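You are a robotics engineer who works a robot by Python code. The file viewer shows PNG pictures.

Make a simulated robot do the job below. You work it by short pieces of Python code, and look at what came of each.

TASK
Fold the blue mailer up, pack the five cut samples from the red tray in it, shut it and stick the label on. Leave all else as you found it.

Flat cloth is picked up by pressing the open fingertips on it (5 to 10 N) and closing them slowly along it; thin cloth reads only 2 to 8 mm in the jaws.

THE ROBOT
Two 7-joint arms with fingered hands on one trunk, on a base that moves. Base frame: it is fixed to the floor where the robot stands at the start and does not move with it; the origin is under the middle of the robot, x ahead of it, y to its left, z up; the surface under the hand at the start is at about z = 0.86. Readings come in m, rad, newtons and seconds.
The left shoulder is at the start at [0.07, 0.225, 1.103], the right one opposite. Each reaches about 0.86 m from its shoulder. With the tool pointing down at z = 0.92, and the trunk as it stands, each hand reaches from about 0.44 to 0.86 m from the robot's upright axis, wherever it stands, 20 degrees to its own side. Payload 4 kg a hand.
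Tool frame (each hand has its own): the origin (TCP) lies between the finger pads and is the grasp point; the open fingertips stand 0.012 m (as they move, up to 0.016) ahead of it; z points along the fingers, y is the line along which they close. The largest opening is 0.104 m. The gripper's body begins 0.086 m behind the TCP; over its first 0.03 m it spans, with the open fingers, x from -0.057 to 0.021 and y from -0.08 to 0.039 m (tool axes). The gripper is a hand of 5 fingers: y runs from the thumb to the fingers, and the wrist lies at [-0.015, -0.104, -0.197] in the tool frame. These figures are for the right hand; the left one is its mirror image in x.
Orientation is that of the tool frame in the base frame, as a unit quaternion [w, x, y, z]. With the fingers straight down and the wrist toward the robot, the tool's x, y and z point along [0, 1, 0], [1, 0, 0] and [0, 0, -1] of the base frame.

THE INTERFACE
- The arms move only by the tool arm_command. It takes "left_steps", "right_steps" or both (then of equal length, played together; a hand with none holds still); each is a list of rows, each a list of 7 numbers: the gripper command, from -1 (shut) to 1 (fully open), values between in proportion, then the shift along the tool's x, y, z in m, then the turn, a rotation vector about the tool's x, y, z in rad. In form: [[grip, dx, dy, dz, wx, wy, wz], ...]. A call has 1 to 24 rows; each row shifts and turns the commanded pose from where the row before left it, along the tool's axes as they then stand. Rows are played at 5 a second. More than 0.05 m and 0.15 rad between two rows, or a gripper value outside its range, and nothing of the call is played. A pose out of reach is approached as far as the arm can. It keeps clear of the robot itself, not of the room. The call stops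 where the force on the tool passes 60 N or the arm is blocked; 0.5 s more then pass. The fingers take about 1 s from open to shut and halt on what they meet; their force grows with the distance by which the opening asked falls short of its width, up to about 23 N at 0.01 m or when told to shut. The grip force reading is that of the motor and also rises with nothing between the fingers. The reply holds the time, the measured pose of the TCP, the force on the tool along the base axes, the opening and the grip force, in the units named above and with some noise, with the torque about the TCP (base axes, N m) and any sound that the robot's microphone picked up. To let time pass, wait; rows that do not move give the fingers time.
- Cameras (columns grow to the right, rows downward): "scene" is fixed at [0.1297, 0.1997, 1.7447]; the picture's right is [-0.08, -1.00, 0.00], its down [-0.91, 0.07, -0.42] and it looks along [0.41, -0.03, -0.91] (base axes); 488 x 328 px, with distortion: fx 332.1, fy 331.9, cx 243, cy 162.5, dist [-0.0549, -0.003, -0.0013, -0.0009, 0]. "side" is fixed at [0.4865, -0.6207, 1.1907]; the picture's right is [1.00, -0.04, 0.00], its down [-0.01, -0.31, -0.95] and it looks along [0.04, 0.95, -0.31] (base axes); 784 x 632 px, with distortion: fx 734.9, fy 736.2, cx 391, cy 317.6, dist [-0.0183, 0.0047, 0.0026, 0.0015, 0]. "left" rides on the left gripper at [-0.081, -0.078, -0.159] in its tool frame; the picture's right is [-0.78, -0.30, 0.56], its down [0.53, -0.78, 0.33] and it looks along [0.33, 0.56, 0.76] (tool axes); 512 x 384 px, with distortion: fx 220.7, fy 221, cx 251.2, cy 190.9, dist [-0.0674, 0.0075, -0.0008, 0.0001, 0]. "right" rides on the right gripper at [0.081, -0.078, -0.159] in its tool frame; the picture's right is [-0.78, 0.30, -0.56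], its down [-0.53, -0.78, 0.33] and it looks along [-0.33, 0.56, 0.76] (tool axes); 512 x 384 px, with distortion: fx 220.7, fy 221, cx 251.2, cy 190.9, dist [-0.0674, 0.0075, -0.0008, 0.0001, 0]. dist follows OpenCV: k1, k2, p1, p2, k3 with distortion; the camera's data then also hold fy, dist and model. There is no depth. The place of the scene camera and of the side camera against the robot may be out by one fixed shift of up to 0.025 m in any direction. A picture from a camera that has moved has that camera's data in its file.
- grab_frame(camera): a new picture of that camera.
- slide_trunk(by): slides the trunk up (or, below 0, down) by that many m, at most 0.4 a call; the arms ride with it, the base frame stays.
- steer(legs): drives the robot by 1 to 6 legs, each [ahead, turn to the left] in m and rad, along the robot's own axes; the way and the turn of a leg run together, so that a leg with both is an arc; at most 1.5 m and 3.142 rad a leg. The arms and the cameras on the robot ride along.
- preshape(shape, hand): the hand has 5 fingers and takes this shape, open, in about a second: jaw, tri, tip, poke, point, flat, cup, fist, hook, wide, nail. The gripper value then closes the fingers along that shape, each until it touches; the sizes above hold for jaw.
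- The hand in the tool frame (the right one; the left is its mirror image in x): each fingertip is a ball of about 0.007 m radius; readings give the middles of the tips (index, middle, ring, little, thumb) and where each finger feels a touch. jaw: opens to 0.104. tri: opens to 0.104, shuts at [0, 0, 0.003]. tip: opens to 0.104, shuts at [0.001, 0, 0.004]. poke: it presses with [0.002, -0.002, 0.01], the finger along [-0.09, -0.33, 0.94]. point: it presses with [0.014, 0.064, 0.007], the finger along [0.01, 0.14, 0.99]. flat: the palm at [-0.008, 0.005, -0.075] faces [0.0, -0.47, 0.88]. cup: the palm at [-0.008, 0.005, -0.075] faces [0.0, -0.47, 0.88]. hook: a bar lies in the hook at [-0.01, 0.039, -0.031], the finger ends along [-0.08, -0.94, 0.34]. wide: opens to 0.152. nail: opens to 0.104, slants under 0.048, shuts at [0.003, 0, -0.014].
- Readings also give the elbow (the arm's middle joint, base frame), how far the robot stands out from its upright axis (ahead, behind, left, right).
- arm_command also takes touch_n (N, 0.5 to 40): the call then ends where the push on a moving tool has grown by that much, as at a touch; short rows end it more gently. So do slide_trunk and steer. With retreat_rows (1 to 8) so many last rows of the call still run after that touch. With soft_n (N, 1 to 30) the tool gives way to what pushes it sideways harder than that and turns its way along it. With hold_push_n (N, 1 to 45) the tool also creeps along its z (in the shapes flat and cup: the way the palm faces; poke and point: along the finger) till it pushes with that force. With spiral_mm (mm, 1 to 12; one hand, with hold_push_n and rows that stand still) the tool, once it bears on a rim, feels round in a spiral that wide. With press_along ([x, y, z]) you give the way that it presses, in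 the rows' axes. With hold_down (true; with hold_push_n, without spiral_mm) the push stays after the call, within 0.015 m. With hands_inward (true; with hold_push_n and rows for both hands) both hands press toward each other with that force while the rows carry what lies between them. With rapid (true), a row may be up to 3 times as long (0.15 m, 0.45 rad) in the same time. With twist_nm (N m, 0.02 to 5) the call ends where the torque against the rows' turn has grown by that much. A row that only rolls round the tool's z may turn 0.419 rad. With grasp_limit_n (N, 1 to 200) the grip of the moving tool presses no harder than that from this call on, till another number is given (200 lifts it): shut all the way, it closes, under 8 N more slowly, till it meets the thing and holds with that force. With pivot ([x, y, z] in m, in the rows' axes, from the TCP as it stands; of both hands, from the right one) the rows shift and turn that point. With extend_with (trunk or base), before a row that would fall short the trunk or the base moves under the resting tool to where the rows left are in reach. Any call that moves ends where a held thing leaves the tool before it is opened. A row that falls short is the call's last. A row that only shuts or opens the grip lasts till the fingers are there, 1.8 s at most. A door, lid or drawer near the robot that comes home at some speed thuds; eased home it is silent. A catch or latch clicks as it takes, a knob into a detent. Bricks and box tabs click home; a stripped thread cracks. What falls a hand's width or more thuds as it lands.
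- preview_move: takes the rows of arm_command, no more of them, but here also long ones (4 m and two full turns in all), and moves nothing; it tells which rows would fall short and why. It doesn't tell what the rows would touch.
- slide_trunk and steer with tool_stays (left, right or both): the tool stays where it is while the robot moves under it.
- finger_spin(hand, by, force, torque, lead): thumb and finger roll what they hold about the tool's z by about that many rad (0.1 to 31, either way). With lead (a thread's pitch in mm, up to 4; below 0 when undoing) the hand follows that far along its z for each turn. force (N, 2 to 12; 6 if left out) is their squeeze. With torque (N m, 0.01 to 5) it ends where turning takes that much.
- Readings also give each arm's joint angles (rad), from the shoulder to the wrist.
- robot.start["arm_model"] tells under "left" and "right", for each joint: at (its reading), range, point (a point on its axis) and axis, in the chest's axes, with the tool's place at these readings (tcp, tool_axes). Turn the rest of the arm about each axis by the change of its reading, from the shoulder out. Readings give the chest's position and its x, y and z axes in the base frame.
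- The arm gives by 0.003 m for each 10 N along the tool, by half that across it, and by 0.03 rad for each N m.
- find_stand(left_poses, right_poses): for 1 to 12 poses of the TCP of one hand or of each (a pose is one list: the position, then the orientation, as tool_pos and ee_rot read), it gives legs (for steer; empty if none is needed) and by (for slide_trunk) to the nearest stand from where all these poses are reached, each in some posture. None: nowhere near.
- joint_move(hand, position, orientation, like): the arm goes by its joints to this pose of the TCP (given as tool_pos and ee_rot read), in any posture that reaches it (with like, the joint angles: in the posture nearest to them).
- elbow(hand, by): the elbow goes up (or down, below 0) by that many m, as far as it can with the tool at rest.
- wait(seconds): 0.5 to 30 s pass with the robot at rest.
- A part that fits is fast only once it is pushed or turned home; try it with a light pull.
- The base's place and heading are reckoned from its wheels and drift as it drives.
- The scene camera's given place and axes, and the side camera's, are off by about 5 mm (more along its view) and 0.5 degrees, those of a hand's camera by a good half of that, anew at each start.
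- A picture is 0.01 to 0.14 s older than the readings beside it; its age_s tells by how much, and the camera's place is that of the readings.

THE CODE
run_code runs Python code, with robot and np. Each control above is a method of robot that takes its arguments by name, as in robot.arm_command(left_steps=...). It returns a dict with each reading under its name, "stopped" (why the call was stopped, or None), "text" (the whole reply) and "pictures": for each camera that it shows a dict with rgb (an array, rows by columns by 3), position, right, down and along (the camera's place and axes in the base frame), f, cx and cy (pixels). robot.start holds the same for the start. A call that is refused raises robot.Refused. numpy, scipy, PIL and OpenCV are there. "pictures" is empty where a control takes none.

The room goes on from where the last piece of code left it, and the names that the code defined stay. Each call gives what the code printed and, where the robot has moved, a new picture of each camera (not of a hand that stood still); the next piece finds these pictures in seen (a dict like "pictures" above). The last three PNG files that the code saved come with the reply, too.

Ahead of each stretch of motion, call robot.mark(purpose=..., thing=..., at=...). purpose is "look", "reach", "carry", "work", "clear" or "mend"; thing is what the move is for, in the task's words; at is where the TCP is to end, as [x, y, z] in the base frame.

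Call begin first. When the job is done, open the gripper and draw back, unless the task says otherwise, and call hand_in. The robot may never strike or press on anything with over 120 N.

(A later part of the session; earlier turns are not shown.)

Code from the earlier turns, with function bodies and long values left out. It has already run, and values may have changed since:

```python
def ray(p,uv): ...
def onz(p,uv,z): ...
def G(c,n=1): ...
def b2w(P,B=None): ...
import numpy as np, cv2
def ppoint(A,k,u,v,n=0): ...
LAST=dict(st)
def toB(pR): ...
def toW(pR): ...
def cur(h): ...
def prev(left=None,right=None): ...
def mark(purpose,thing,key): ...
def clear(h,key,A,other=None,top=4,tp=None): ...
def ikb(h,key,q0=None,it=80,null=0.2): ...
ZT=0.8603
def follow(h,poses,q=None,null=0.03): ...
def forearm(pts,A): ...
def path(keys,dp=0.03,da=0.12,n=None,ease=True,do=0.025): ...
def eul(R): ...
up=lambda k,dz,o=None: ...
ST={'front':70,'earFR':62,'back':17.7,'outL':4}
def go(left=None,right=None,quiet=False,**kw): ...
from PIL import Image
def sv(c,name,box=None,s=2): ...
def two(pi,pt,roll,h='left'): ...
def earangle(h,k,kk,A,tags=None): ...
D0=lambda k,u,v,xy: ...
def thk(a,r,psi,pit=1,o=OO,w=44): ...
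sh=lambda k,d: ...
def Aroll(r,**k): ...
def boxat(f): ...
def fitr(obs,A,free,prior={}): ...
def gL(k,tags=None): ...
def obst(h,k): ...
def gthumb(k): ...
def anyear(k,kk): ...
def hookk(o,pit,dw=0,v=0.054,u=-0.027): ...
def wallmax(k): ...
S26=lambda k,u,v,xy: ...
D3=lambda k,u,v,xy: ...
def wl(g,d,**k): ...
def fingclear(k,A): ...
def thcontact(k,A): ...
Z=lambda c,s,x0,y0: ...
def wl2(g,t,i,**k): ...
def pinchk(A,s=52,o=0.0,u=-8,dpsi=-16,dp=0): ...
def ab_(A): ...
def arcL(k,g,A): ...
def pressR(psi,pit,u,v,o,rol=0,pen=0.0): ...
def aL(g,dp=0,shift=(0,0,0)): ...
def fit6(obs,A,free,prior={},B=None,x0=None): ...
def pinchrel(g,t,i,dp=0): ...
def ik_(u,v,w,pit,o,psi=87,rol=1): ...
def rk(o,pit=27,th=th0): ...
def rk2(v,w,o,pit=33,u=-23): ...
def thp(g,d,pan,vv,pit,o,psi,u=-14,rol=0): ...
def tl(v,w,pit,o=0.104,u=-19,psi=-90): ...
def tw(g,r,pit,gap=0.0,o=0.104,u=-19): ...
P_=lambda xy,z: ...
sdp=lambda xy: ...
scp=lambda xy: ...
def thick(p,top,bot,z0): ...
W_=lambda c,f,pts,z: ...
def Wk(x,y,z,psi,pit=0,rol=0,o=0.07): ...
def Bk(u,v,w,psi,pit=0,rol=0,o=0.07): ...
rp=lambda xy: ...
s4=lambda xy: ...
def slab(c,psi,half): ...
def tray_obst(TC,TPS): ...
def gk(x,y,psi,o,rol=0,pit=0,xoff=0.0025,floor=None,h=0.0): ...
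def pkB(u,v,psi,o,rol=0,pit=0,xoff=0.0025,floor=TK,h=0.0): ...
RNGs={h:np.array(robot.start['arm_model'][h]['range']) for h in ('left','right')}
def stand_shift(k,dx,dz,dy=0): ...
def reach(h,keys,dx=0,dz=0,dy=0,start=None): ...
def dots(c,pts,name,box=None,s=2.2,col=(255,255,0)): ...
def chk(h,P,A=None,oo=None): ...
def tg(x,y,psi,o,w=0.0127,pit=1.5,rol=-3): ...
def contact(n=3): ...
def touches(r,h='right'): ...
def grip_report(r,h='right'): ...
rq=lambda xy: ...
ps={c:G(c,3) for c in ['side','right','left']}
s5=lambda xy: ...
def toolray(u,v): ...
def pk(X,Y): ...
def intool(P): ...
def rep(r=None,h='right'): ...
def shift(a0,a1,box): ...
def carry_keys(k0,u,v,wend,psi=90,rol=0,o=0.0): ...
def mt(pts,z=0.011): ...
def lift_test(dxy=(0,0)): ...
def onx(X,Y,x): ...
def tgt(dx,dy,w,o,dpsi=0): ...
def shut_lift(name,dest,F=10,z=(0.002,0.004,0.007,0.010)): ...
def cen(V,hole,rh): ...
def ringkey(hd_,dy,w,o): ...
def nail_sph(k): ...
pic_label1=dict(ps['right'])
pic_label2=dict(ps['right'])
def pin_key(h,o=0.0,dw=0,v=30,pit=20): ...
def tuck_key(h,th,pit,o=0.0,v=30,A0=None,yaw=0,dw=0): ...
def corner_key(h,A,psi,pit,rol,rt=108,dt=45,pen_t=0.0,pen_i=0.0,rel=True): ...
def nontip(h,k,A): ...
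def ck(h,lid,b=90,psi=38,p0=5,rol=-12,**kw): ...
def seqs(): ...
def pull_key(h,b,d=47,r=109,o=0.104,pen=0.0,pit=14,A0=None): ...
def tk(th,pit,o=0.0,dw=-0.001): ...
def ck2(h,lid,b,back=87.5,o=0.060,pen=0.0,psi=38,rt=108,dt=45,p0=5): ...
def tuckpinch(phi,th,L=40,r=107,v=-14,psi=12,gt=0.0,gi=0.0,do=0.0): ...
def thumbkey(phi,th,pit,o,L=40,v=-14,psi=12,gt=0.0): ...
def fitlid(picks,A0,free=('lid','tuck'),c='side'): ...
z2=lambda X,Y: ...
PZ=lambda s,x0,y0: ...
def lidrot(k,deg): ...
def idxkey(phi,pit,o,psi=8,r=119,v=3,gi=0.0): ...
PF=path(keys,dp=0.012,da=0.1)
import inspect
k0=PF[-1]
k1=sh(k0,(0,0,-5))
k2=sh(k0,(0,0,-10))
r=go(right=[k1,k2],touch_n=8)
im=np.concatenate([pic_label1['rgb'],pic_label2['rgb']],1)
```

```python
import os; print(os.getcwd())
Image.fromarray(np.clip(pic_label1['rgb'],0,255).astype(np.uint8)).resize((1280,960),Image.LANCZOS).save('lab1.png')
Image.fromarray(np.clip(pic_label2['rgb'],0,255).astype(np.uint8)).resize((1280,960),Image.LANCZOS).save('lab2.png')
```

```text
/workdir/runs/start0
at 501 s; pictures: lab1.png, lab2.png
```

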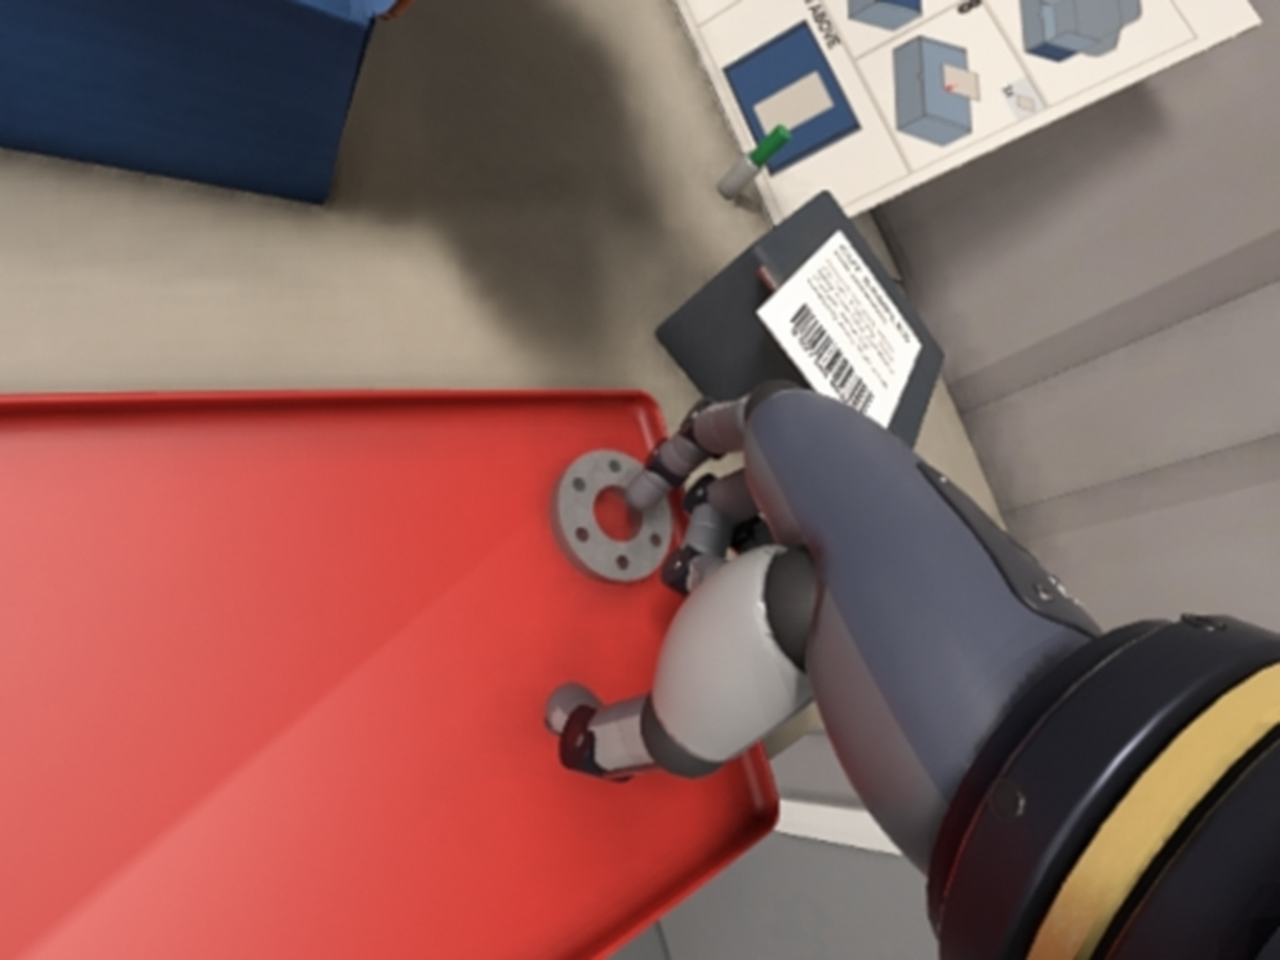

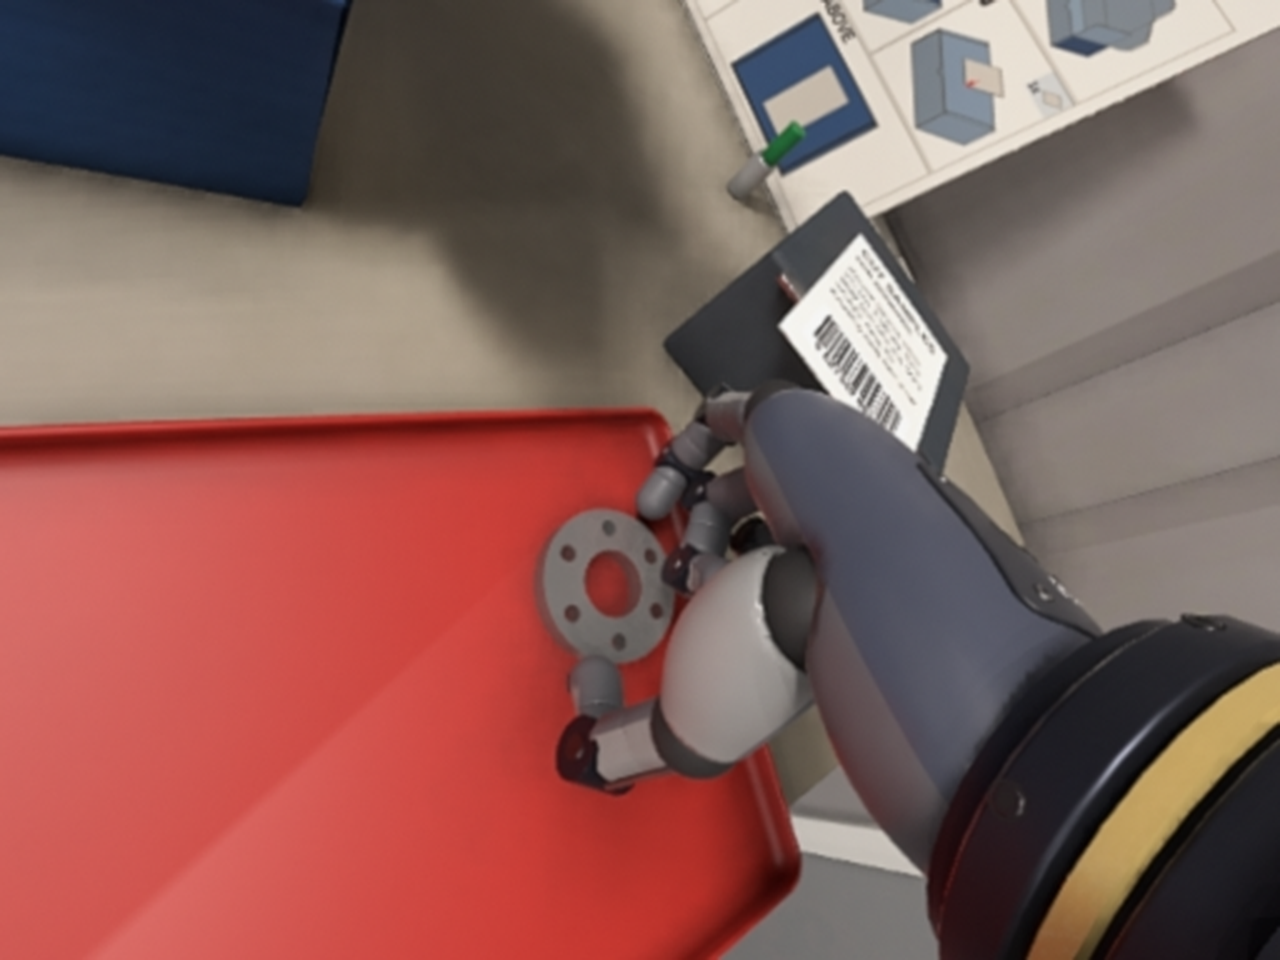

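```python
def tri3(obs):
    A=np.zeros((3,3)); b=np.zeros(3); rs=[]
    for p,uv in obs:
        d=ray(p,uv); d=np.asarray(d[1] if isinstance(d,tuple) else d,float); d=d/np.linalg.norm(d); o=np.asarray(p['position'])
        M=np.eye(3)-np.outer(d,d); A+=M; b+=M@o; rs.append((o,M))
    X=np.linalg.solve(A,b)
    return X,[round(1000*np.linalg.norm(M@(X-o)),1) for o,M in rs]
def cr(x,y,s,x0,y0): return ((x+0.5)/s-0.5+x0,(y+0.5)/s-0.5+y0)
S=lambda x,y:(ps['side'],cr(x,y,5,590,360))
C=lambda x,y:(ps['scene'],cr(x,y,11,290,40))
L1=lambda x,y:(pic_label1,cr(x,y,2.5,0,0))
L2=lambda x,y:(pic_label2,cr(x,y,2.5,0,0))
print(ps['side']['position'],ps['scene']['position'])
LP={}
for n,o in dict(NL=[S(192,443),C(660,618),L1(757,313),L2(779,326)],NR=[S(720,657),C(833,454)],FL=[S(566,212),C(331,362),L1(838,231),L2(860,234)],FR=[C(502,211),L1(922,343),L2(948,357)],
   peelL=[S(208,368),L1(759,268),L2(780,279)],dTFL=[S(188,338),C(505,575),L1(756,245),L2(772,252)],dTBL=[S(520,148),C(215,365),L1(825,191),L2(845,192)],dBFL=[S(146,742),C(452,732),L1(655,333),L2(665,345)],dTBR=[C(478,128),L1(945,355),L2(970,370)]).items():
    X,e=tri3(o); LP[n]=X; print(n,X.round(4),e)
print('near w',np.linalg.norm(LP['NL']-LP['NR']),'far w',np.linalg.norm(LP['FL']-LP['FR']),'len',np.linalg.norm(LP['NL']-LP['FL']),np.linalg.norm(LP['NR']-LP['FR']))
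d=LP['FL']-LP['NL']; print(np.degrees(np.arctan2(d[1],d[0])))
d=LP['FR']-LP['NR']; print(np.degrees(np.arctan2(d[1],d[0])))
d=LP['NL']-LP['NR']; print(np.degrees(np.arctan2(d[1],d[0]))-90)
for n,(x,y) in dict(NL=(192,443),NR=(720,657),FL=(566,212),pl=(208,368),pr=(890,625),e1=(262,397),e2=(792,592)).items(): print(n,onz(ps['side'],cr(x,y,5,590,360),0.934).round(4))
print('BFR',onz(ps['side'],cr(903,1090,5,590,360),ZT).round(4),'BFL',onz(ps['side'],cr(146,742,5,590,360),ZT).round(4))
```

```text
[ 0.4762 -0.6126  1.1894] [0.1202 0.208  1.7365]
NL [ 0.665  -0.1472  0.9343] [np.float64(2.1), np.float64(0.4), np.float64(0.8), np.float64(1.2)]
NR [ 0.714  -0.2068  0.9358] [np.float64(0.4), np.float64(0.4)]
FL [ 0.7539 -0.0736  0.9355] [np.float64(1.4), np.float64(1.3), np.float64(1.3), np.float64(1.2)]
FR [ 0.8034 -0.1321  0.9356] [np.float64(0.9), np.float64(1.1), np.float64(0.8)]
peelL [ 0.6779 -0.1203  0.9321] [np.float64(1.9), np.float64(0.7), np.float64(1.5)]
dTFL [ 0.6799 -0.108   0.9324] [np.float64(0.5), np.float64(2.8), np.float64(0.6), np.float64(2.4)]
dTBL [ 0.7589 -0.0427  0.9334] [np.float64(2.0), np.float64(0.8), np.float64(0.9), np.float64(0.8)]
dBFL [ 0.6781 -0.1102  0.8624] [np.float64(1.0), np.float64(1.4), np.float64(1.4), np.float64(1.1)]
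dTBR [ 0.8357 -0.1322  0.9334] [np.float64(1.1), np.float64(1.5), np.float64(1.2)]
near w 0.07717590041762072 far w 0.07666754090010498 len 0.11543533846832518 0.11641536928347006
39.64008058053565
39.88530333455126
39.48197750934747
NL [[ 0.6677 -0.1433  0.934 ]]
NR [[ 0.7163 -0.2035  0.934 ]]
FL [[ 0.7575 -0.0675  0.934 ]]
pl [[ 0.6783 -0.1202  0.934 ]]
pr [[ 0.7426 -0.1968  0.934 ]]
e1 [[ 0.6831 -0.1298  0.934 ]]
e2 [[ 0.7339 -0.188   0.934 ]]
BFR [[ 0.7566 -0.1965  0.8603]] BFL [[ 0.6806 -0.1064  0.8603]]
at 501 s; pictures: none, as the robot has not moved
```

```python
LH=np.radians(39.7); la=np.array([np.cos(LH),np.sin(LH),0]); ll=np.array([-np.sin(LH),np.cos(LH),0])
LC=(LP['NL']+LP['NR']+LP['FL']+LP['FR'])/4; LN=LC-0.058*la; print(LC,LN)
def labkey(s,dz,th,o,dl=0,psi=39.7):
    p=LN+la*s/1000+ll*dl/1000+np.array([0,0,dz/1000]); return Wk(p[0],p[1],p[2],psi,th,0,o)
kg=labkey(14,2,62,0.036); print(kg, b2w(kg[0]))
kp=Bk(-33,-19.5,74+46,0,62,0,0.0)
print(robot.start['arm_model']['right'])
print(LAST.keys())
for dx in (0,-0.05,-0.1,-0.15):
  for dz in (0,-0.08,-0.16):
    try: print(dx,dz,reach('right',[kg,kp],dx,dz))
    except Exception as e: print(e); break
```

```text
[ 0.7341 -0.1399  0.9353] [ 0.6894 -0.177   0.9353]
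(array([ 0.2224, -0.2184,  0.077 ]), array([[-0.5655,  0.3872,  0.7282],
       [ 0.8248,  0.2655,  0.4993],
       [ 0.    ,  0.8829, -0.4695]]), 0.036) [ 0.7002 -0.168   0.9373]
{'at': [1.77378, 0.3749, -1.29469, 1.58808, -1.9813, 1.67307, -2.0073], 'range': [[-1.15192, 2.96706], [-0.40143, 2.56563], [-2.56563, 2.56563], [0.03491, 2.51327], [-2.86234, 2.86234], [-2.00713, 2.00713], [-3.00197, 3.00197]], 'point': [[0.0698, -0.1551, 0.0001], [0.0698, -0.2251, 0.0], [0.16, -0.2614, 0.0186], [0.3764, -0.3281, 0.0687], [0.4219, -0.2457, 0.1058], [0.4797, -0.0557, 0.1764], [0.5129, -0.0557, 0.1325]], 'axis': [[0.0, -1.0, -0.0001], [0.2017, 0.0001, -0.9794], [0.9114, -0.3663, 0.1877], [-0.2919, -0.2538, 0.9222], [0.2744, 0.9014, 0.3349], [-0.7236, 0.423, -0.5454], [0.602, 0.0002, -0.7985]], 'slides': [False, False, False, False, False, False, False], 'tcp': [0.5842, -0.0407, -0.0208], 'tool_axes': [[0.0, 1.0, 0.0002], [1.0, 0.0, 0.0002], [0.0002, 0.0002, -1.0]]}
dict_keys(['stopped', 'text', 'time_s', 'left_tool_pos', 'left_ee_rot', 'left_contact_force', 'left_ft_torque', 'left_opening', 'left_finger_force', 'left_shape', 'left_fingertips', 'left_touch', 'left_joint angles', 'left_elbow', 'right_tool_pos', 'right_ee_rot', 'right_contact_force', 'right_ft_torque', 'right_opening', 'right_finger_force', 'right_shape', 'right_fingertips', 'right_touch', 'right_joint angles', 'right_elbow', "right joints allow a turn about the tool's z of", 'trunk travel left (down, up)', 'robot x, y, heading', 'stands out', 'chest position', 'chest axes', 'stops so far', 'stopped in row 2 (right hand)', 'pictures'])
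0 0 e0.003 el1.74 m0.02 q6 0.51
0 -0.08 e0.018 el2.02 m0.02 q6 0.30
0 -0.16 e0.000 el2.25 m0.38 q6 -0.52
-0.05 0 e0.031 el1.66 m0.02 q6 0.45
-0.05 -0.08 e0.031 el1.94 m0.02 q6 0.23
-0.05 -0.16 e0.000 el2.16 m0.22 q6 -0.36
-0.1 0 e1.376 el0.05 m0.02 q6 1.91
-0.1 -0.08 e0.046 el1.84 m0.02 q6 0.18
-0.1 -0.16 e0.000 el2.05 m0.06 q6 -0.21
-0.15 0 e0.111 el1.43 m0.02 q6 0.39
-0.15 -0.08 e0.069 el1.71 m0.02 q6 0.15
-0.15 -0.16 e0.027 el1.92 m0.02 q6 -0.17
at 501 s; pictures: none, as the robot has not moved
```

```python
import types
g=globals()
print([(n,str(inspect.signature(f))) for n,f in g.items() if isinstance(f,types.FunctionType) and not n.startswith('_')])
print(LAST['trunk travel left (down, up)'], LAST['right_joint angles'], LAST['left_joint angles'], LAST['stands out'])
import dis
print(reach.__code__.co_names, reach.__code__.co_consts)
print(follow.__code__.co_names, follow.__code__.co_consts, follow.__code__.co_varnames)
```

```text
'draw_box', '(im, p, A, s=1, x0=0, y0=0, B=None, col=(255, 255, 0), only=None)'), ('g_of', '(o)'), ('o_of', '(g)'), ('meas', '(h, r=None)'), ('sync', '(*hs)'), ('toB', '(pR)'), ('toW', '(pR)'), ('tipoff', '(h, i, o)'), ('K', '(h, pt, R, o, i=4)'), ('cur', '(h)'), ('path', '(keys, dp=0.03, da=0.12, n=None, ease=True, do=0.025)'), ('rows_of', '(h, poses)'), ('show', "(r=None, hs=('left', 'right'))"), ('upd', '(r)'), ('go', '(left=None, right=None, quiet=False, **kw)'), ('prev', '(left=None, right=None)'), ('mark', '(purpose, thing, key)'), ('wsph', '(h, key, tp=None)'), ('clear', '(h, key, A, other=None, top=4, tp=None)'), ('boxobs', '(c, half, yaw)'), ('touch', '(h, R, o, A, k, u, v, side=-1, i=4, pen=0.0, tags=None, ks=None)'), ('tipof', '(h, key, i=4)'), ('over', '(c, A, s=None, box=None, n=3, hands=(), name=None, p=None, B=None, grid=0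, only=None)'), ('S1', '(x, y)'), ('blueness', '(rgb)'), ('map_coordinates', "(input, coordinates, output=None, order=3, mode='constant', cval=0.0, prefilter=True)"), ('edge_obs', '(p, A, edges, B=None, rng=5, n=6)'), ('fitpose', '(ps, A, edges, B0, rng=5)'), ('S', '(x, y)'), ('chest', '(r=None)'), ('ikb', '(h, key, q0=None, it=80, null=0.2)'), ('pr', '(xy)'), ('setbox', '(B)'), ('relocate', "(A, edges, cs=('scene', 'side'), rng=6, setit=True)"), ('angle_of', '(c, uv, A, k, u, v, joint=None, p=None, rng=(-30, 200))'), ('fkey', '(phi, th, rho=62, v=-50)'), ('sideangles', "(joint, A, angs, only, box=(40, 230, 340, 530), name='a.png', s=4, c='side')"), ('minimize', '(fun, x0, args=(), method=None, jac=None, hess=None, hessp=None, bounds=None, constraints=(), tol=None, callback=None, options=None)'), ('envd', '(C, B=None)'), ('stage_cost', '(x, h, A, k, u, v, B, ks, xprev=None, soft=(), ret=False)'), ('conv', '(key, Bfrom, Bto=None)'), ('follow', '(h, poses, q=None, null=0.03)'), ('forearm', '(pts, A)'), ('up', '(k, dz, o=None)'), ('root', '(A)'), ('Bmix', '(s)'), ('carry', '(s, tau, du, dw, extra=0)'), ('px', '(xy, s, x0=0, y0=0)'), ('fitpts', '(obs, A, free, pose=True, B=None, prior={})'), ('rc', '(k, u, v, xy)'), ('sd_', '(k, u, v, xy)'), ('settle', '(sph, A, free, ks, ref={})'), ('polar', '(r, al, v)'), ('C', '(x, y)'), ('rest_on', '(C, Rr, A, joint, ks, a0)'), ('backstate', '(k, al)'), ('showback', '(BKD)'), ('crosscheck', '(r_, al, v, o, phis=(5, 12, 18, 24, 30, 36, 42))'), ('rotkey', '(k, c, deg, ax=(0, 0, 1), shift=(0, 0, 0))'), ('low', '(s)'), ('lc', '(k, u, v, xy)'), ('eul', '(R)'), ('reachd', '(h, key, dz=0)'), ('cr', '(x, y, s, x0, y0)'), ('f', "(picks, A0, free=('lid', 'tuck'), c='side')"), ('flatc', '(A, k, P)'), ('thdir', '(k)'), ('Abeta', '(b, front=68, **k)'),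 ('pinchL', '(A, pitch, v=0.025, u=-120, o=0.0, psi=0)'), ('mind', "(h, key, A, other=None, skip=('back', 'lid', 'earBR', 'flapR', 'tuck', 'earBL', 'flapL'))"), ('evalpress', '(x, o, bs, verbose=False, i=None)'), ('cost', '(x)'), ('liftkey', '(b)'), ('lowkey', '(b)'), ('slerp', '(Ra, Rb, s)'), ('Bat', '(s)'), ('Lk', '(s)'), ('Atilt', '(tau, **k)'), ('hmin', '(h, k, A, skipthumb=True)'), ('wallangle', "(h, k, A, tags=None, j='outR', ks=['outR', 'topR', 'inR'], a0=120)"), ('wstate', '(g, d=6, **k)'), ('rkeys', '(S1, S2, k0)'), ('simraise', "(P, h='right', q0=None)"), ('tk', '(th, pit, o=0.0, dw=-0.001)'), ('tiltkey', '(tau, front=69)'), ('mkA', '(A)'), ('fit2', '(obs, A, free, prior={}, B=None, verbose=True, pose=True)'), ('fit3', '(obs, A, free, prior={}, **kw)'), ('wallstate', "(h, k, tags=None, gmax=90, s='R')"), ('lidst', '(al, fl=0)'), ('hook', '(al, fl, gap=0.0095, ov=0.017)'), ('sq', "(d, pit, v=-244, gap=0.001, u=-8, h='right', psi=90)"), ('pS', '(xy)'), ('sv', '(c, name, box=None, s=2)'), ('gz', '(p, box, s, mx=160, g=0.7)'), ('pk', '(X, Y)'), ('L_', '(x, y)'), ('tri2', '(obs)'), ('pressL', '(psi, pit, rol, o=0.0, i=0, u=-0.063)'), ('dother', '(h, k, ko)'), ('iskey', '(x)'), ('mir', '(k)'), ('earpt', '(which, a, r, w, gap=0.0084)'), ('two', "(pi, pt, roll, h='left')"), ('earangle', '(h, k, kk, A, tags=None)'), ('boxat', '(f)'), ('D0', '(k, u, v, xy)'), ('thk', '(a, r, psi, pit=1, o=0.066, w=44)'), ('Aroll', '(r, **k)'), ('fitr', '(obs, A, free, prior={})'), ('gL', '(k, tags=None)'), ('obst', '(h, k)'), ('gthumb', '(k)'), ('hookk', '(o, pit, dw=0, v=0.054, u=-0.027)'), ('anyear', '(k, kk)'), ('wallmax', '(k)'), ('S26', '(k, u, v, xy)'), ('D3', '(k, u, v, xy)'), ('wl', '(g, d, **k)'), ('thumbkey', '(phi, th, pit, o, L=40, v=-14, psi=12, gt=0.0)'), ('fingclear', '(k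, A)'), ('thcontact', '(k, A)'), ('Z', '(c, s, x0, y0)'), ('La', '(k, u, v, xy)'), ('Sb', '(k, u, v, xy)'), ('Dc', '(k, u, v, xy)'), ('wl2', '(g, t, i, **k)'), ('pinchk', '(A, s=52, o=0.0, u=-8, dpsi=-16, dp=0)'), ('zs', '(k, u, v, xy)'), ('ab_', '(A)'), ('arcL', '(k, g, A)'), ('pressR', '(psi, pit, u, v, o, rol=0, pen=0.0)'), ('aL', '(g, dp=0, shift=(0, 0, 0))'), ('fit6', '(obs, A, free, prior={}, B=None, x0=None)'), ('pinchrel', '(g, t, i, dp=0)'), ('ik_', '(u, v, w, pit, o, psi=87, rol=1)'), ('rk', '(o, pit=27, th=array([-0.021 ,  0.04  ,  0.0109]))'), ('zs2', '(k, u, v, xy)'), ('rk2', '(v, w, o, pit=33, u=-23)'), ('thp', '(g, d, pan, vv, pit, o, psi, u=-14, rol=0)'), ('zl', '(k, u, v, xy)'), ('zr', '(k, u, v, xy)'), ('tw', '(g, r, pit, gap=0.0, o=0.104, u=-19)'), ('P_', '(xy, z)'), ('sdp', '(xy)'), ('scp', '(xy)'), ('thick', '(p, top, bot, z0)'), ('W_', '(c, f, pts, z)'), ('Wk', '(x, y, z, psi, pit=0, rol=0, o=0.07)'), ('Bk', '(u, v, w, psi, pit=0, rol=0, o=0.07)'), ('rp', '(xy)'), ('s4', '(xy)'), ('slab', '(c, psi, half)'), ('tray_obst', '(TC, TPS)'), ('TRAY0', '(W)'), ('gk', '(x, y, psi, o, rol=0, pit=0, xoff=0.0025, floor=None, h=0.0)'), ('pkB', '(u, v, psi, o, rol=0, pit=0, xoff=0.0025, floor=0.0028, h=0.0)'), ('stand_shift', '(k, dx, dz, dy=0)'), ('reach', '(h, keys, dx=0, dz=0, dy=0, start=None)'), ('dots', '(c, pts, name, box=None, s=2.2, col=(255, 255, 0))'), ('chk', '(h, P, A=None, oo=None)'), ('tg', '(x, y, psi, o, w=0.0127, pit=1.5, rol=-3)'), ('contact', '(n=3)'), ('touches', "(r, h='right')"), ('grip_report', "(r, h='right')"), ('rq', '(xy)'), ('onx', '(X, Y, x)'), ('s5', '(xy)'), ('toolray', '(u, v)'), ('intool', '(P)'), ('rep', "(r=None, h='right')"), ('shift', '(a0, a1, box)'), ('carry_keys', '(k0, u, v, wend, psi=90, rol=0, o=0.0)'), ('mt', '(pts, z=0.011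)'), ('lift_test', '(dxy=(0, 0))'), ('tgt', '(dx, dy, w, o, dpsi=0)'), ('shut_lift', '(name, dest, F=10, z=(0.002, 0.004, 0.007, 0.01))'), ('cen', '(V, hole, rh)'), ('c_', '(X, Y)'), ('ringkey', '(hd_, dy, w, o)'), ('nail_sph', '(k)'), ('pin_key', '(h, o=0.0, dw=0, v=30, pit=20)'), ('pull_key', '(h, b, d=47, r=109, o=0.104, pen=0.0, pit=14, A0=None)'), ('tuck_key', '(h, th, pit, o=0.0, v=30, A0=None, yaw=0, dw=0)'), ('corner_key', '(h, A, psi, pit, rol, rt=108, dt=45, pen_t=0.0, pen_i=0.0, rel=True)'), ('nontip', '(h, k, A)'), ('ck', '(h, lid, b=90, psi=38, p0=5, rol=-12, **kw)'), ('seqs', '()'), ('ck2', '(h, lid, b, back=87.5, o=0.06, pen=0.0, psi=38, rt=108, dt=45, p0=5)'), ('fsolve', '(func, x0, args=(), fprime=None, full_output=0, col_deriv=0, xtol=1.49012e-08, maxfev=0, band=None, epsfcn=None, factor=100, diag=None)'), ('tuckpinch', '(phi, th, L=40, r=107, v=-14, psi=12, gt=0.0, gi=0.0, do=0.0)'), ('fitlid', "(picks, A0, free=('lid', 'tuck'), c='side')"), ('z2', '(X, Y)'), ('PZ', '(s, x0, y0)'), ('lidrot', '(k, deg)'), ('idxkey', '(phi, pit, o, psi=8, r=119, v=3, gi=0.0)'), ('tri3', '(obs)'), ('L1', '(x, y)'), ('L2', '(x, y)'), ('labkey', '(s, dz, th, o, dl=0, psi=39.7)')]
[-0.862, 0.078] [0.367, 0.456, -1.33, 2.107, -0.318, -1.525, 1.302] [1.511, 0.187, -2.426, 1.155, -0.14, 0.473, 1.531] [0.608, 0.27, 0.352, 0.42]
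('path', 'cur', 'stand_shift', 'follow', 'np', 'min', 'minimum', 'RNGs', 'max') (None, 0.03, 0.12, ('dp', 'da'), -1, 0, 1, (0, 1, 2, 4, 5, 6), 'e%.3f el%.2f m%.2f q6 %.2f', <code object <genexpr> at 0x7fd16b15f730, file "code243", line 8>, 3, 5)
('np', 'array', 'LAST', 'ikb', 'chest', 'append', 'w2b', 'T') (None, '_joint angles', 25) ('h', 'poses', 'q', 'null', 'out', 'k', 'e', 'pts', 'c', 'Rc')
at 501 s; pictures: none, as the robot has not moved
```

```python
GL=globals()
new={'cr','S','C','L1','L2','g','f','la','ll','LC','LN','LH','LP','kg','kp','a','b','im','d','k0','k1','k2'}
def names(co):
    s=set(i.argval for i in dis.get_instructions(co) if i.opname=='LOAD_GLOBAL')
    for c in co.co_consts:
        if hasattr(c,'co_names'): s|=names(c)
    return s
core=['G','go','path','mark','sh','up','Bk','Wk','K','ori','prev','reach','clear','sync','cur','tipof','rep','follow','ikb','forearm','wsph','over','save','dots','proj','ray','onz','fit2','fitlid','PZ','px','chk','dother','show','upd','meas','rows_of','b2w','w2b','conv','frames','ppoint','pdist','tipoff','stand_shift','chest','touches','tips','eul','rotm','setbox','sv','shift']
for n in core:
    fn=GL.get(n)
    if fn is None or not hasattr(fn,'__code__'): print('missing',n); continue
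    x=names(fn.__code__)&new
    if x: print(n,x)
o=follow('right',[kg]); print(o)
print(RNGs)
```

```text
[(array([ 0.8652,  0.521 , -1.8224,  0.5677, -1.996 , -1.1046,  2.982 ]), np.float64(0.18794683885048807), array([[-0.3891, -0.1346,  0.5076],
       [-0.3884, -0.2046,  0.5075],
       [-0.3226, -0.2533,  0.4519],
       [-0.1649, -0.3499,  0.3119],
       [-0.095 , -0.3655,  0.2405],
       [ 0.0456, -0.3573,  0.0837],
       [ 0.0905, -0.3266,  0.0923]]))]
{'left': array([[-1.1519,  2.9671],
       [-0.4014,  2.5656],
       [-2.5656,  2.5656],
       [ 0.0349,  2.5133],
       [-2.8623,  2.8623],
       [-2.0071,  2.0071],
       [-3.002 ,  3.002 ]]), 'right': array([[-1.1519,  2.9671],
       [-0.4014,  2.5656],
       [-2.5656,  2.5656],
       [ 0.0349,  2.5133],
       [-2.8623,  2.8623],
       [-2.0071,  2.0071],
       [-3.002 ,  3.002 ]])}
at 501 s; pictures: none, as the robot has not moved
```

```python
def margin(h,q):
    R_=RNGs[h]; return np.minimum(q-R_[:,0],R_[:,1]-q)
def seqik(h,keys,dx=0,dz=0,dy=0,start=None,q=None,verbose=True):
    out=[]; k_prev=start if start is not None else stand_shift(cur(h),0,0)
    q=np.array(LAST[h+'_joint angles']) if q is None else q
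    for k in keys:
        ks=stand_shift(k,dx,dz,dy)
        P=path([k_prev,ks],0.03,0.12)
        o=follow(h,P,q); q=o[-1][0]; k_prev=ks
        e=max(x[1] for x in o); mm=min(margin(h,x[0]).min() for x in o)
        elb=o[-1][2][3]; wr=o[-1][2][5]
        out.append((q,e,mm))
        if verbose: print('   q',q.round(2),'e%.3f m%.2f'%(e,mm),'elbow w %.3f wrist w %.3f'%(elb[2]+dz,wr[2]+dz))
    return out
print(stand_shift(kg,-0.1,-0.1)[0]-kg[0])
kpre=labkey(-50,30,55,0.036)
klift=labkey(20,90,62,0.0)
for dx,dz in [(0,-0.12),(0,-0.16),(0,-0.2),(-0.05,-0.16),(-0.05,-0.2),(-0.1,-0.2),(0,-0.25),(-0.1,-0.25)]:
    print(dx,dz); seqik('right',[Bk(-70,-100,140,15,30,0,0.05),kpre,kg,klift,kp],dx,dz)
```

```text
[0.1   0.001 0.1  ]
0 -0.12
   q [ 0.42  1.   -1.15  2.49 -0.31 -1.32  1.24] e0.130 m0.02 elbow w 0.215 wrist w 0.221
   q [ 0.19  0.57 -0.04  1.49 -1.08  0.6   1.7 ] e0.104 m0.02 elbow w 0.119 wrist w 0.133
   q [ 0.36  0.34  0.    1.17 -1.    0.74  1.37] e0.000 m0.74 elbow w 0.103 wrist w 0.078
   q [ 0.39  0.48 -0.11  1.4  -1.08  0.56  1.68] e0.000 m0.76 elbow w 0.124 wrist w 0.166
   q [-0.14  0.32 -0.95  2.14 -1.54 -0.99  1.4 ] e0.000 m0.35 elbow w 0.071 wrist w 0.121
0 -0.16
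   q [ 0.46  1.01 -1.03  2.49 -0.14 -1.41  1.17] e0.201 m0.02 elbow w 0.182 wrist w 0.209
   q [ 0.25  0.82 -0.28  1.58 -0.75  0.39  1.62] e0.174 m0.02 elbow w 0.131 wrist w 0.133
   q [ 0.37  0.52 -0.22  1.3  -0.75  0.56  1.36] e0.000 m0.93 elbow w 0.086 wrist w 0.078
   q [ 0.48  0.7  -0.37  1.48 -0.78  0.36  1.63] e0.000 m0.95 elbow w 0.128 wrist w 0.166
   q [-0.1   0.31 -0.96  2.25 -1.44 -1.02  1.24] e0.000 m0.24 elbow w 0.029 wrist w 0.121
0 -0.2
   q [ 0.53  0.99 -0.88  2.49  0.06 -1.53  1.11] e0.250 m0.02 elbow w 0.146 wrist w 0.210
   q [ 0.38  1.02 -0.51  1.66 -0.31  0.26  1.38] e0.226 m0.02 elbow w 0.147 wrist w 0.133
   q [ 0.46  0.72 -0.47  1.4  -0.37  0.39  1.21] e0.000 m0.93 elbow w 0.088 wrist w 0.078
   q [ 0.63  0.88 -0.61  1.55 -0.35  0.23  1.41] e0.000 m0.97 elbow w 0.140 wrist w 0.166
   q [-0.14  0.21 -0.9   2.35 -1.35 -0.95  1.04] e0.000 m0.14 elbow w -0.017 wrist w 0.121
-0.05 -0.16
   q [ 0.58  0.93 -0.99  2.49 -0.01 -1.33  1.13] e0.075 m0.02 elbow w 0.178 wrist w 0.243
   q [ 0.54  0.87 -0.63  1.38 -0.29  0.38  1.28] e0.049 m0.02 elbow w 0.167 wrist w 0.133
   q [ 0.62  0.58 -0.55  1.04 -0.31  0.56  1.08] e0.000 m0.98 elbow w 0.128 wrist w 0.078
   q [ 0.73  0.72 -0.65  1.24 -0.32  0.38  1.27] e0.000 m1.01 elbow w 0.166 wrist w 0.166
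   q [-0.28 -0.05 -0.59  2.16 -1.44 -0.52  1.1 ] e0.000 m0.35 elbow w 0.027 wrist w 0.121
-0.05 -0.2
   q [ 0.66  0.9  -0.88  2.49  0.16 -1.44  1.06] e0.108 m0.02 elbow w 0.143 wrist w 0.241
   q [ 0.72  1.01 -0.88  1.46  0.09  0.31  1.07] e0.084 m0.02 elbow w 0.175 wrist w 0.133
   q [ 0.73  0.73 -0.8   1.16  0.06  0.46  0.93] e0.000 m1.12 elbow w 0.127 wrist w 0.078
   q [ 0.89  0.84 -0.9   1.31  0.06  0.31  1.08] e0.000 m1.15 elbow w 0.171 wrist w 0.166
   q [-0.28 -0.13 -0.58  2.25 -1.22 -0.51  0.79] e0.000 m0.26 elbow w -0.010 wrist w 0.121
-0.1 -0.2
   q [ 0.73  0.86 -0.88  2.47  0.22 -1.34  1.02] e0.000 m0.04 elbow w 0.147 wrist w 0.259
   q [ 1.02  0.93 -1.22  1.22  0.35  0.4   0.92] e0.000 m0.07 elbow w 0.201 wrist w 0.133
   q [ 1.    0.64 -1.15  0.83  0.35  0.61  0.82] e0.000 m0.79 elbow w 0.165 wrist w 0.078
   q [ 1.13  0.74 -1.2   1.02  0.34  0.44  0.93] e0.000 m0.84 elbow w 0.205 wrist w 0.166
   q [-0.23 -0.37 -0.39  2.14 -0.91 -0.3   0.4 ] e0.000 m0.03 elbow w 0.006 wrist w 0.120
0 -0.25
   q [ 0.67  0.85 -0.69  2.49  0.34 -1.72  1.03] e0.248 m0.02 elbow w 0.089 wrist w 0.231
   q [ 0.69  1.21 -0.86  1.73  0.35  0.2   0.92] e0.237 m0.02 elbow w 0.165 wrist w 0.133
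   q [ 0.67  0.93 -0.8   1.5   0.3   0.29  0.79] e0.000 m0.85 elbow w 0.102 wrist w 0.078
   q [ 0.9   1.03 -0.93  1.61  0.32  0.16  0.94] e0.000 m0.91 elbow w 0.153 wrist w 0.166
   q [-0.26 -0.03 -0.79  2.45 -1.21 -0.76  0.68] e0.000 m0.04 elbow w -0.064 wrist w 0.121
-0.1 -0.25
   q [ 0.85  0.8  -0.77  2.49  0.39 -1.47  0.96] e0.008 m0.02 elbow w 0.110 wrist w 0.259
   q [ 1.39  0.99 -1.68  1.3   0.82  0.42  0.69] e0.000 m0.05 elbow w 0.219 wrist w 0.133
   q [ 1.25  0.74 -1.58  0.97  0.85  0.59  0.62] e0.000 m0.93 elbow w 0.176 wrist w 0.078
   q [ 1.41  0.8  -1.59  1.09  0.8   0.44  0.74] e0.000 m0.97 elbow w 0.219 wrist w 0.166
   q [-0.13 -0.34 -0.46  2.23 -0.8  -0.51  0.28] e0.000 m0.06 elbow w -0.050 wrist w 0.120
at 501 s; pictures: none, as the robot has not moved
```

```python
ST['lid']=91.8-1.5+1.5; 
print(ST['lid'],ST['back'])
A=dict(ST); A['lid']=89.5; A['tuck']=90
print([ (k,ppoint(A,k,0,0).round(4)) for k in ('lid',)] if False else '')
for DZ in (-0.08,-0.10,-0.12):
    print('DZ',DZ)
    kpre=labkey(-40,8,60,0.04)
    k1=sh(cur('right'),(0,-3,25))
    k2=Bk(-10,-130,150,18,30,0,0.055)
    k3=up(kpre,-DZ)
    o=seqik('right',[k1,k2,k3],0,0,start=cur('right'))
    o=seqik('right',[labkey(14,2,60,0.04),labkey(25,80,62,0.0),Bk(-33,-19.5,150,0,62,0,0),kp],0,DZ,start=k3,q=o[-1][0])
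print(cur('left'),eul(cur('left')[1]))
```

```text
91.8 91.88952884927691

DZ -0.08
   q [ 0.38  0.46 -1.3   2.18 -0.29 -1.58  1.26] e0.000 m0.34 elbow w 0.227 wrist w 0.280
   q [ 0.36  1.03 -1.18  2.25 -0.49 -0.86  1.45] e0.000 m0.24 elbow w 0.337 wrist w 0.269
   q [ 1.27  0.84 -2.31  1.23 -1.65 -1.1   2.98] e0.097 m0.02 elbow w 0.426 wrist w 0.173
   q [ 1.24  0.69 -2.28  1.06 -1.6  -1.07  2.98] e0.116 m0.02 elbow w 0.331 wrist w 0.087
   q [ 1.41  0.8  -2.26  1.26 -1.6  -0.96  2.98] e0.112 m0.02 elbow w 0.376 wrist w 0.157
   q [ 0.52  0.5  -1.64  2.11 -1.25 -1.65  1.55] e0.061 m0.02 elbow w 0.167 wrist w 0.151
   q [ 0.46  0.5  -1.62  2.02 -1.29 -1.61  1.63] e0.000 m0.40 elbow w 0.158 wrist w 0.121
DZ -0.1
   q [ 0.38  0.46 -1.3   2.18 -0.29 -1.58  1.26] e0.000 m0.34 elbow w 0.227 wrist w 0.280
   q [ 0.36  1.03 -1.18  2.25 -0.49 -0.86  1.45] e0.000 m0.24 elbow w 0.337 wrist w 0.269
   q [ 1.32  0.88 -2.3   1.3  -1.66 -1.06  2.98] e0.092 m0.02 elbow w 0.440 wrist w 0.193
   q [ 1.3   0.73 -2.29  1.13 -1.6  -1.03  2.98] e0.109 m0.02 elbow w 0.326 wrist w 0.087
   q [ 1.46  0.83 -2.25  1.32 -1.6  -0.92  2.98] e0.105 m0.02 elbow w 0.368 wrist w 0.157
   q [ 0.55  0.5  -1.64  2.17 -1.22 -1.67  1.5 ] e0.056 m0.02 elbow w 0.152 wrist w 0.151
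   q [ 0.49  0.5  -1.62  2.08 -1.27 -1.63  1.58] e0.000 m0.38 elbow w 0.143 wrist w 0.121
DZ -0.12
   q [ 0.38  0.46 -1.3   2.18 -0.29 -1.58  1.26] e0.000 m0.34 elbow w 0.227 wrist w 0.280
   q [ 0.36  1.03 -1.18  2.25 -0.49 -0.86  1.45] e0.000 m0.24 elbow w 0.337 wrist w 0.269
   q [ 1.37  0.92 -2.3   1.36 -1.66 -1.02  2.98] e0.089 m0.02 elbow w 0.453 wrist w 0.213
   q [ 1.35  0.77 -2.29  1.2  -1.6  -1.    2.98] e0.102 m0.02 elbow w 0.320 wrist w 0.087
   q [ 1.5   0.86 -2.25  1.37 -1.6  -0.88  2.98] e0.100 m0.02 elbow w 0.360 wrist w 0.157
   q [ 0.59  0.5  -1.64  2.22 -1.19 -1.7   1.45] e0.052 m0.02 elbow w 0.137 wrist w 0.151
   q [ 0.48  0.5  -1.59  2.14 -1.26 -1.62  1.51] e0.000 m0.33 elbow w 0.123 wrist w 0.121
(array([0.0845, 0.0431, 0.0593]), array([[ 0.9995,  0.0302,  0.0019],
       [ 0.0302, -0.9995, -0.0021],
       [ 0.0019,  0.0021, -1.    ]]), 0.104) [-88.3   0.1   0.1]
at 501 s; pictures: none, as the robot has not moved
```

```python
DZ=-0.10
kpre=labkey(-40,8,60,0.04)
k1=sh(cur('right'),(0,-3,25)); k2=Bk(-10,-130,150,18,30,0,0.055); k3=up(kpre,-DZ)
V=lambda k: up(k,-DZ)
P1=path([cur('right'),k1,k2,k3],0.045,0.14); print(len(P1))
print(prev(right=P1))
seq=[k1,k2,k3,V(labkey(14,2,60,0.04)),V(labkey(25,80,62,0.0)),V(Bk(-33,-19.5,150,0,62,0,0)),V(kp)]
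print(prev(right=seq))
```

```text
11
right hand would fall short: row 10, 11 (row 10: joint 7 at its end (1 is at the shoulder); short by 0.027 m and 0.07 rad; another posture of the arm reaches the last pose; with extend_with the robot looks for a place from which the rows are in reach)
right fingertips at the last pose, as now bent (base frame): [[0.673, -0.183, 1.073], [0.684, -0.197, 1.072], [0.692, -0.211, 1.075], [0.695, -0.228, 1.083], [0.645, -0.214, 1.005]]
None
every row is in reach
right fingertips at the last pose, as now bent (base frame): [[0.45, 0.015, 1.112], [0.451, -0.002, 1.111], [0.45, -0.018, 1.114], [0.442, -0.034, 1.122], [0.412, 0.005, 1.043]]
None
at 501 s; pictures: scene, side
```

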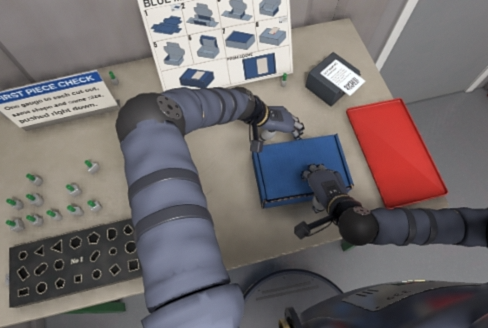

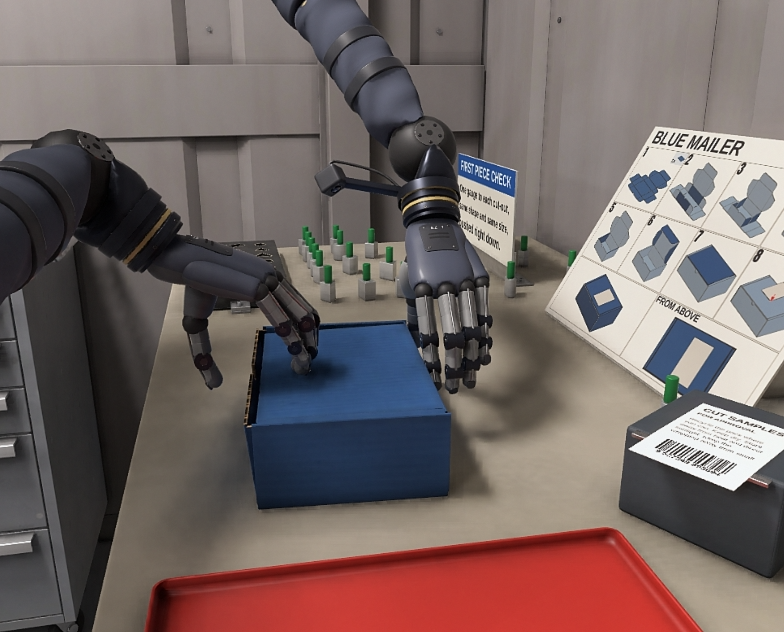

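```python
print(names(ikb.__code__), names(follow.__code__), names(forearm.__code__), names(clear.__code__))
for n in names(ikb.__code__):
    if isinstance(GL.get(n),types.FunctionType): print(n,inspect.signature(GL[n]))
```

```text
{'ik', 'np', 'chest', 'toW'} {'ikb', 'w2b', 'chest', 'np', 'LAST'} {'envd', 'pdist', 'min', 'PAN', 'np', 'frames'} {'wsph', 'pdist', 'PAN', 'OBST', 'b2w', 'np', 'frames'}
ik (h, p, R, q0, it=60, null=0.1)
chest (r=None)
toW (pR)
at 501 s; pictures: none, as the robot has not moved
```

```python
from scipy.spatial.transform import Rotation as Rot_
def FK(h,q):
    m=robot.start['arm_model'][h]
    Rr=np.eye(3); t=np.zeros(3); pts=[]
    for i in range(7):
        p=np.array(m['point'][i]); ax=np.array(m['axis'][i]); ax=ax/np.linalg.norm(ax)
        pts.append(Rr@p+t)
        Ri=Rot_.from_rotvec(ax*(q[i]-m['at'][i])).as_matrix()
        t=Rr@(p-Ri@p)+t; Rr=Rr@Ri
    c=np.array(LAST['chest position']); Rc=np.array(LAST['chest axes']).T
    p=c+Rc@(Rr@np.array(m['tcp'])+t); R=Rc@Rr@np.array(m['tool_axes']).T
    return p,R,np.array([c+Rc@x for x in pts])
p,R,pts=FK('right',LAST['right_joint angles']); print(p,LAST['right_tool_pos'],pts[3],LAST['right_elbow'])
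print(toW((kg[0],kg[1])))
kj=labkey(-55,35,58,0.04)
sols=[]
for q0 in ([0.3,0.3,0,1.2,-1,0.8,1.4],[0.6,0.6,-0.6,1.2,-0.3,0.6,1.1],[0.9,0.8,-1.2,1.2,0.4,0.6,0.8],[1.1,0.8,-1.6,1.2,0.8,0.8,0.5]):
    q,e=ikb('right',kj,np.array(q0),200,0.0)[:2]
    print(q.round(2),round(float(e),4),FK('right',q)[2][3].round(3)); sols.append(q)
    seqik('right',[labkey(14,2,60,0.04),labkey(25,80,62,0.0),Bk(20,-110,160,15,62,0,0),Bk(-33,-19.5,150,0,62,0,0),kp],0,0,start=kj,q=q)
```

```text
[0.3757 0.018  0.9391] [0.3764, 0.017, 0.9382] [ 0.2172 -0.3258  1.0851] [0.217, -0.3235, 1.0856]
(array([ 0.7002, -0.168 ,  0.9373]), array([[-0.6388,  0.3612,  0.6793],
       [ 0.7694,  0.2999,  0.564 ],
       [ 0.    ,  0.8829, -0.4695]]))
[ 0.23  0.34  0.11  1.07 -0.97  0.89  1.22] 0.0 [ 0.191 -0.313  1.07 ]
   q [ 0.51  0.23  0.11  0.57 -0.94  1.02  0.94] e0.000 m0.54 elbow w 0.238 wrist w 0.085
   q [ 0.41  0.27  0.05  0.97 -0.98  0.84  1.2 ] e0.000 m0.63 elbow w 0.225 wrist w 0.156
   q [-0.41 -0.1   0.02  1.92 -1.04  0.37  0.97] e0.000 m0.30 elbow w 0.198 wrist w 0.161
   q [-0.61 -0.38 -0.23  1.85 -0.2   0.43 -0.26] e0.009 m0.02 elbow w 0.247 wrist w 0.149
   q [-0.57 -0.35 -0.22  1.74 -0.11  0.51 -0.31] e0.000 m0.05 elbow w 0.237 wrist w 0.120
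[ 0.28  0.62 -0.42  1.07 -0.24  0.72  0.88] 0.0 [ 0.201 -0.385  1.11 ]
   q [ 0.54  0.39 -0.47  0.57 -0.28  0.93  0.77] e0.000 m0.54 elbow w 0.253 wrist w 0.085
   q [ 0.47  0.51 -0.47  0.97 -0.27  0.69  0.9 ] e0.000 m0.63 elbow w 0.255 wrist w 0.156
   q [-0.39  0.1  -0.14  1.92 -0.36  0.23  0.4 ] e0.000 m0.50 elbow w 0.196 wrist w 0.160
   q [-0.61 -0.38 -0.23  1.85 -0.19  0.43 -0.27] e0.003 m0.02 elbow w 0.247 wrist w 0.150
   q [-0.57 -0.35 -0.22  1.74 -0.1   0.51 -0.32] e0.000 m0.05 elbow w 0.237 wrist w 0.120
[ 0.5   0.82 -1.03  1.07  0.51  0.76  0.48] 0.0 [ 0.238 -0.425  1.164]
   q [ 0.67  0.5  -1.1   0.57  0.43  0.94  0.56] e0.000 m0.54 elbow w 0.280 wrist w 0.085
   q [ 0.66  0.68 -1.04  0.97  0.48  0.72  0.52] e0.000 m0.63 elbow w 0.302 wrist w 0.156
   q [-0.34  0.31 -0.31  1.92  0.71  0.27 -0.55] e0.000 m0.59 elbow w 0.203 wrist w 0.160
   q [-0.52 -0.13 -0.43  1.85  0.59  0.49 -0.91] e0.000 m0.27 elbow w 0.215 wrist w 0.150
   q [-0.47 -0.09 -0.45  1.74  0.61  0.58 -0.87] e0.000 m0.31 elbow w 0.208 wrist w 0.120
[ 0.76  0.87 -1.54  1.07  0.96  0.89  0.28] 0.0 [ 0.273 -0.431  1.203]
   q [ 0.79  0.53 -1.55  0.57  0.88  1.01  0.45] e0.000 m0.54 elbow w 0.301 wrist w 0.085
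   q [ 0.85  0.73 -1.47  0.97  0.91  0.82  0.34] e0.000 m0.63 elbow w 0.338 wrist w 0.155
   q [ 0.12  0.8  -1.06  1.92  1.58  0.89 -1.04] e0.000 m0.59 elbow w 0.267 wrist w 0.160
   q [-0.03  0.39 -1.11  1.85  1.51  1.16 -1.41] e0.000 m0.58 elbow w 0.195 wrist w 0.150
   q [-0.02  0.37 -1.12  1.74  1.46  1.18 -1.31] e0.000 m0.77 elbow w 0.193 wrist w 0.120
at 501 s; pictures: none, as the robot has not moved
```

```python
A=dict(ST); A['lid']=90; A['tuck']=90
qj,e=ikb('right',kj,np.array([0.62,0.85,-1.28,1.07,0.73,0.82,0.38]),200,0.0)[:2]; print(qj.round(2),e)
kL=Bk(-78,-25,125,8,14,0,0.045)
q1=seqik('right',[sh(cur('right'),(0,-2,15)),kL],start=cur('right'))[-1][0]
for s in np.linspace(0,1,11):
    q=q1+(qj-q1)*s; p,R,pts=FK('right',q); kb=toB((p,R)); kk=(kb[0],kb[1],0.045)
    print('%.1f'%s,(kb[0]*1000).round(0),np.round(eul(kb[1])),'wrist w %.0f'%((pts[5][2]-ZT)*1000),clear('right',kk,A,top=3))
```

```text
[ 0.62  0.85 -1.27  1.07  0.74  0.82  0.37] 3.7930740612637334e-16
   q [ 0.37  0.46 -1.31  2.15 -0.3  -1.56  1.27] e0.000 m0.36 elbow w 0.226 wrist w 0.270
   q [ 0.38  0.56 -1.29  2.27 -0.32 -1.5   1.23] e0.000 m0.25 elbow w 0.241 wrist w 0.291
0.0 [-78. -25. 125.] [ 8. 14. -0.] wrist w 291 front/thumb3 39 lid/middle3 47 tuck/thumb3 48
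0.1 [-65. -14.  88.] [17. 12. -0.] wrist w 261 front/thumb3 3 lid/middle3 9 tuck/thumb3 12
0.2 [-52. -10.  56.] [25. 10.  1.] wrist w 231 lid/middle2 -9 lid/middle3 -9 front/thumb3 -8
0.3 [-37. -14.  30.] [32. 10.  3.] wrist w 204 lid/middle1 -10 tuck/thumb2 -10 tuck/thumb3 -9
0.4 [-19. -23.  11.] [36. 12.  6.] wrist w 180 lid/thumb1 -11 table/thumb3 -7 base/thumb3 -7
0.5 [  4. -40.   3.] [40. 16.  8.] wrist w 160 table/thumb3 -18 lid/thumb1 -11 base/thumb3 -8
0.6 [ 34. -64.   4.] [41. 22. 10.] wrist w 143 table/thumb3 -20 flapR/thumb1 -14 lid/thumb1 -14
0.7 [ 67. -97.  15.] [42. 29. 10.] wrist w 132 table/thumb3 -12 outR/thumb3 -8 base/thumb3 -8
0.8 [ 104. -140.   36.] [41. 38.  8.] wrist w 125 table/thumb3 6 outR/thumb3 26 earBR/thumb3 30
0.9 [ 138. -194.   68.] [39. 48.  5.] wrist w 123 label/ring3 9 tray/thumb3 22 table/thumb3 35
1.0 [ 166. -257.  110.] [34. 58. -0.] wrist w 126 label/middle3 55 tray/thumb3 66 table/thumb3 75
at 501 s; pictures: none, as the robot has not moved
```

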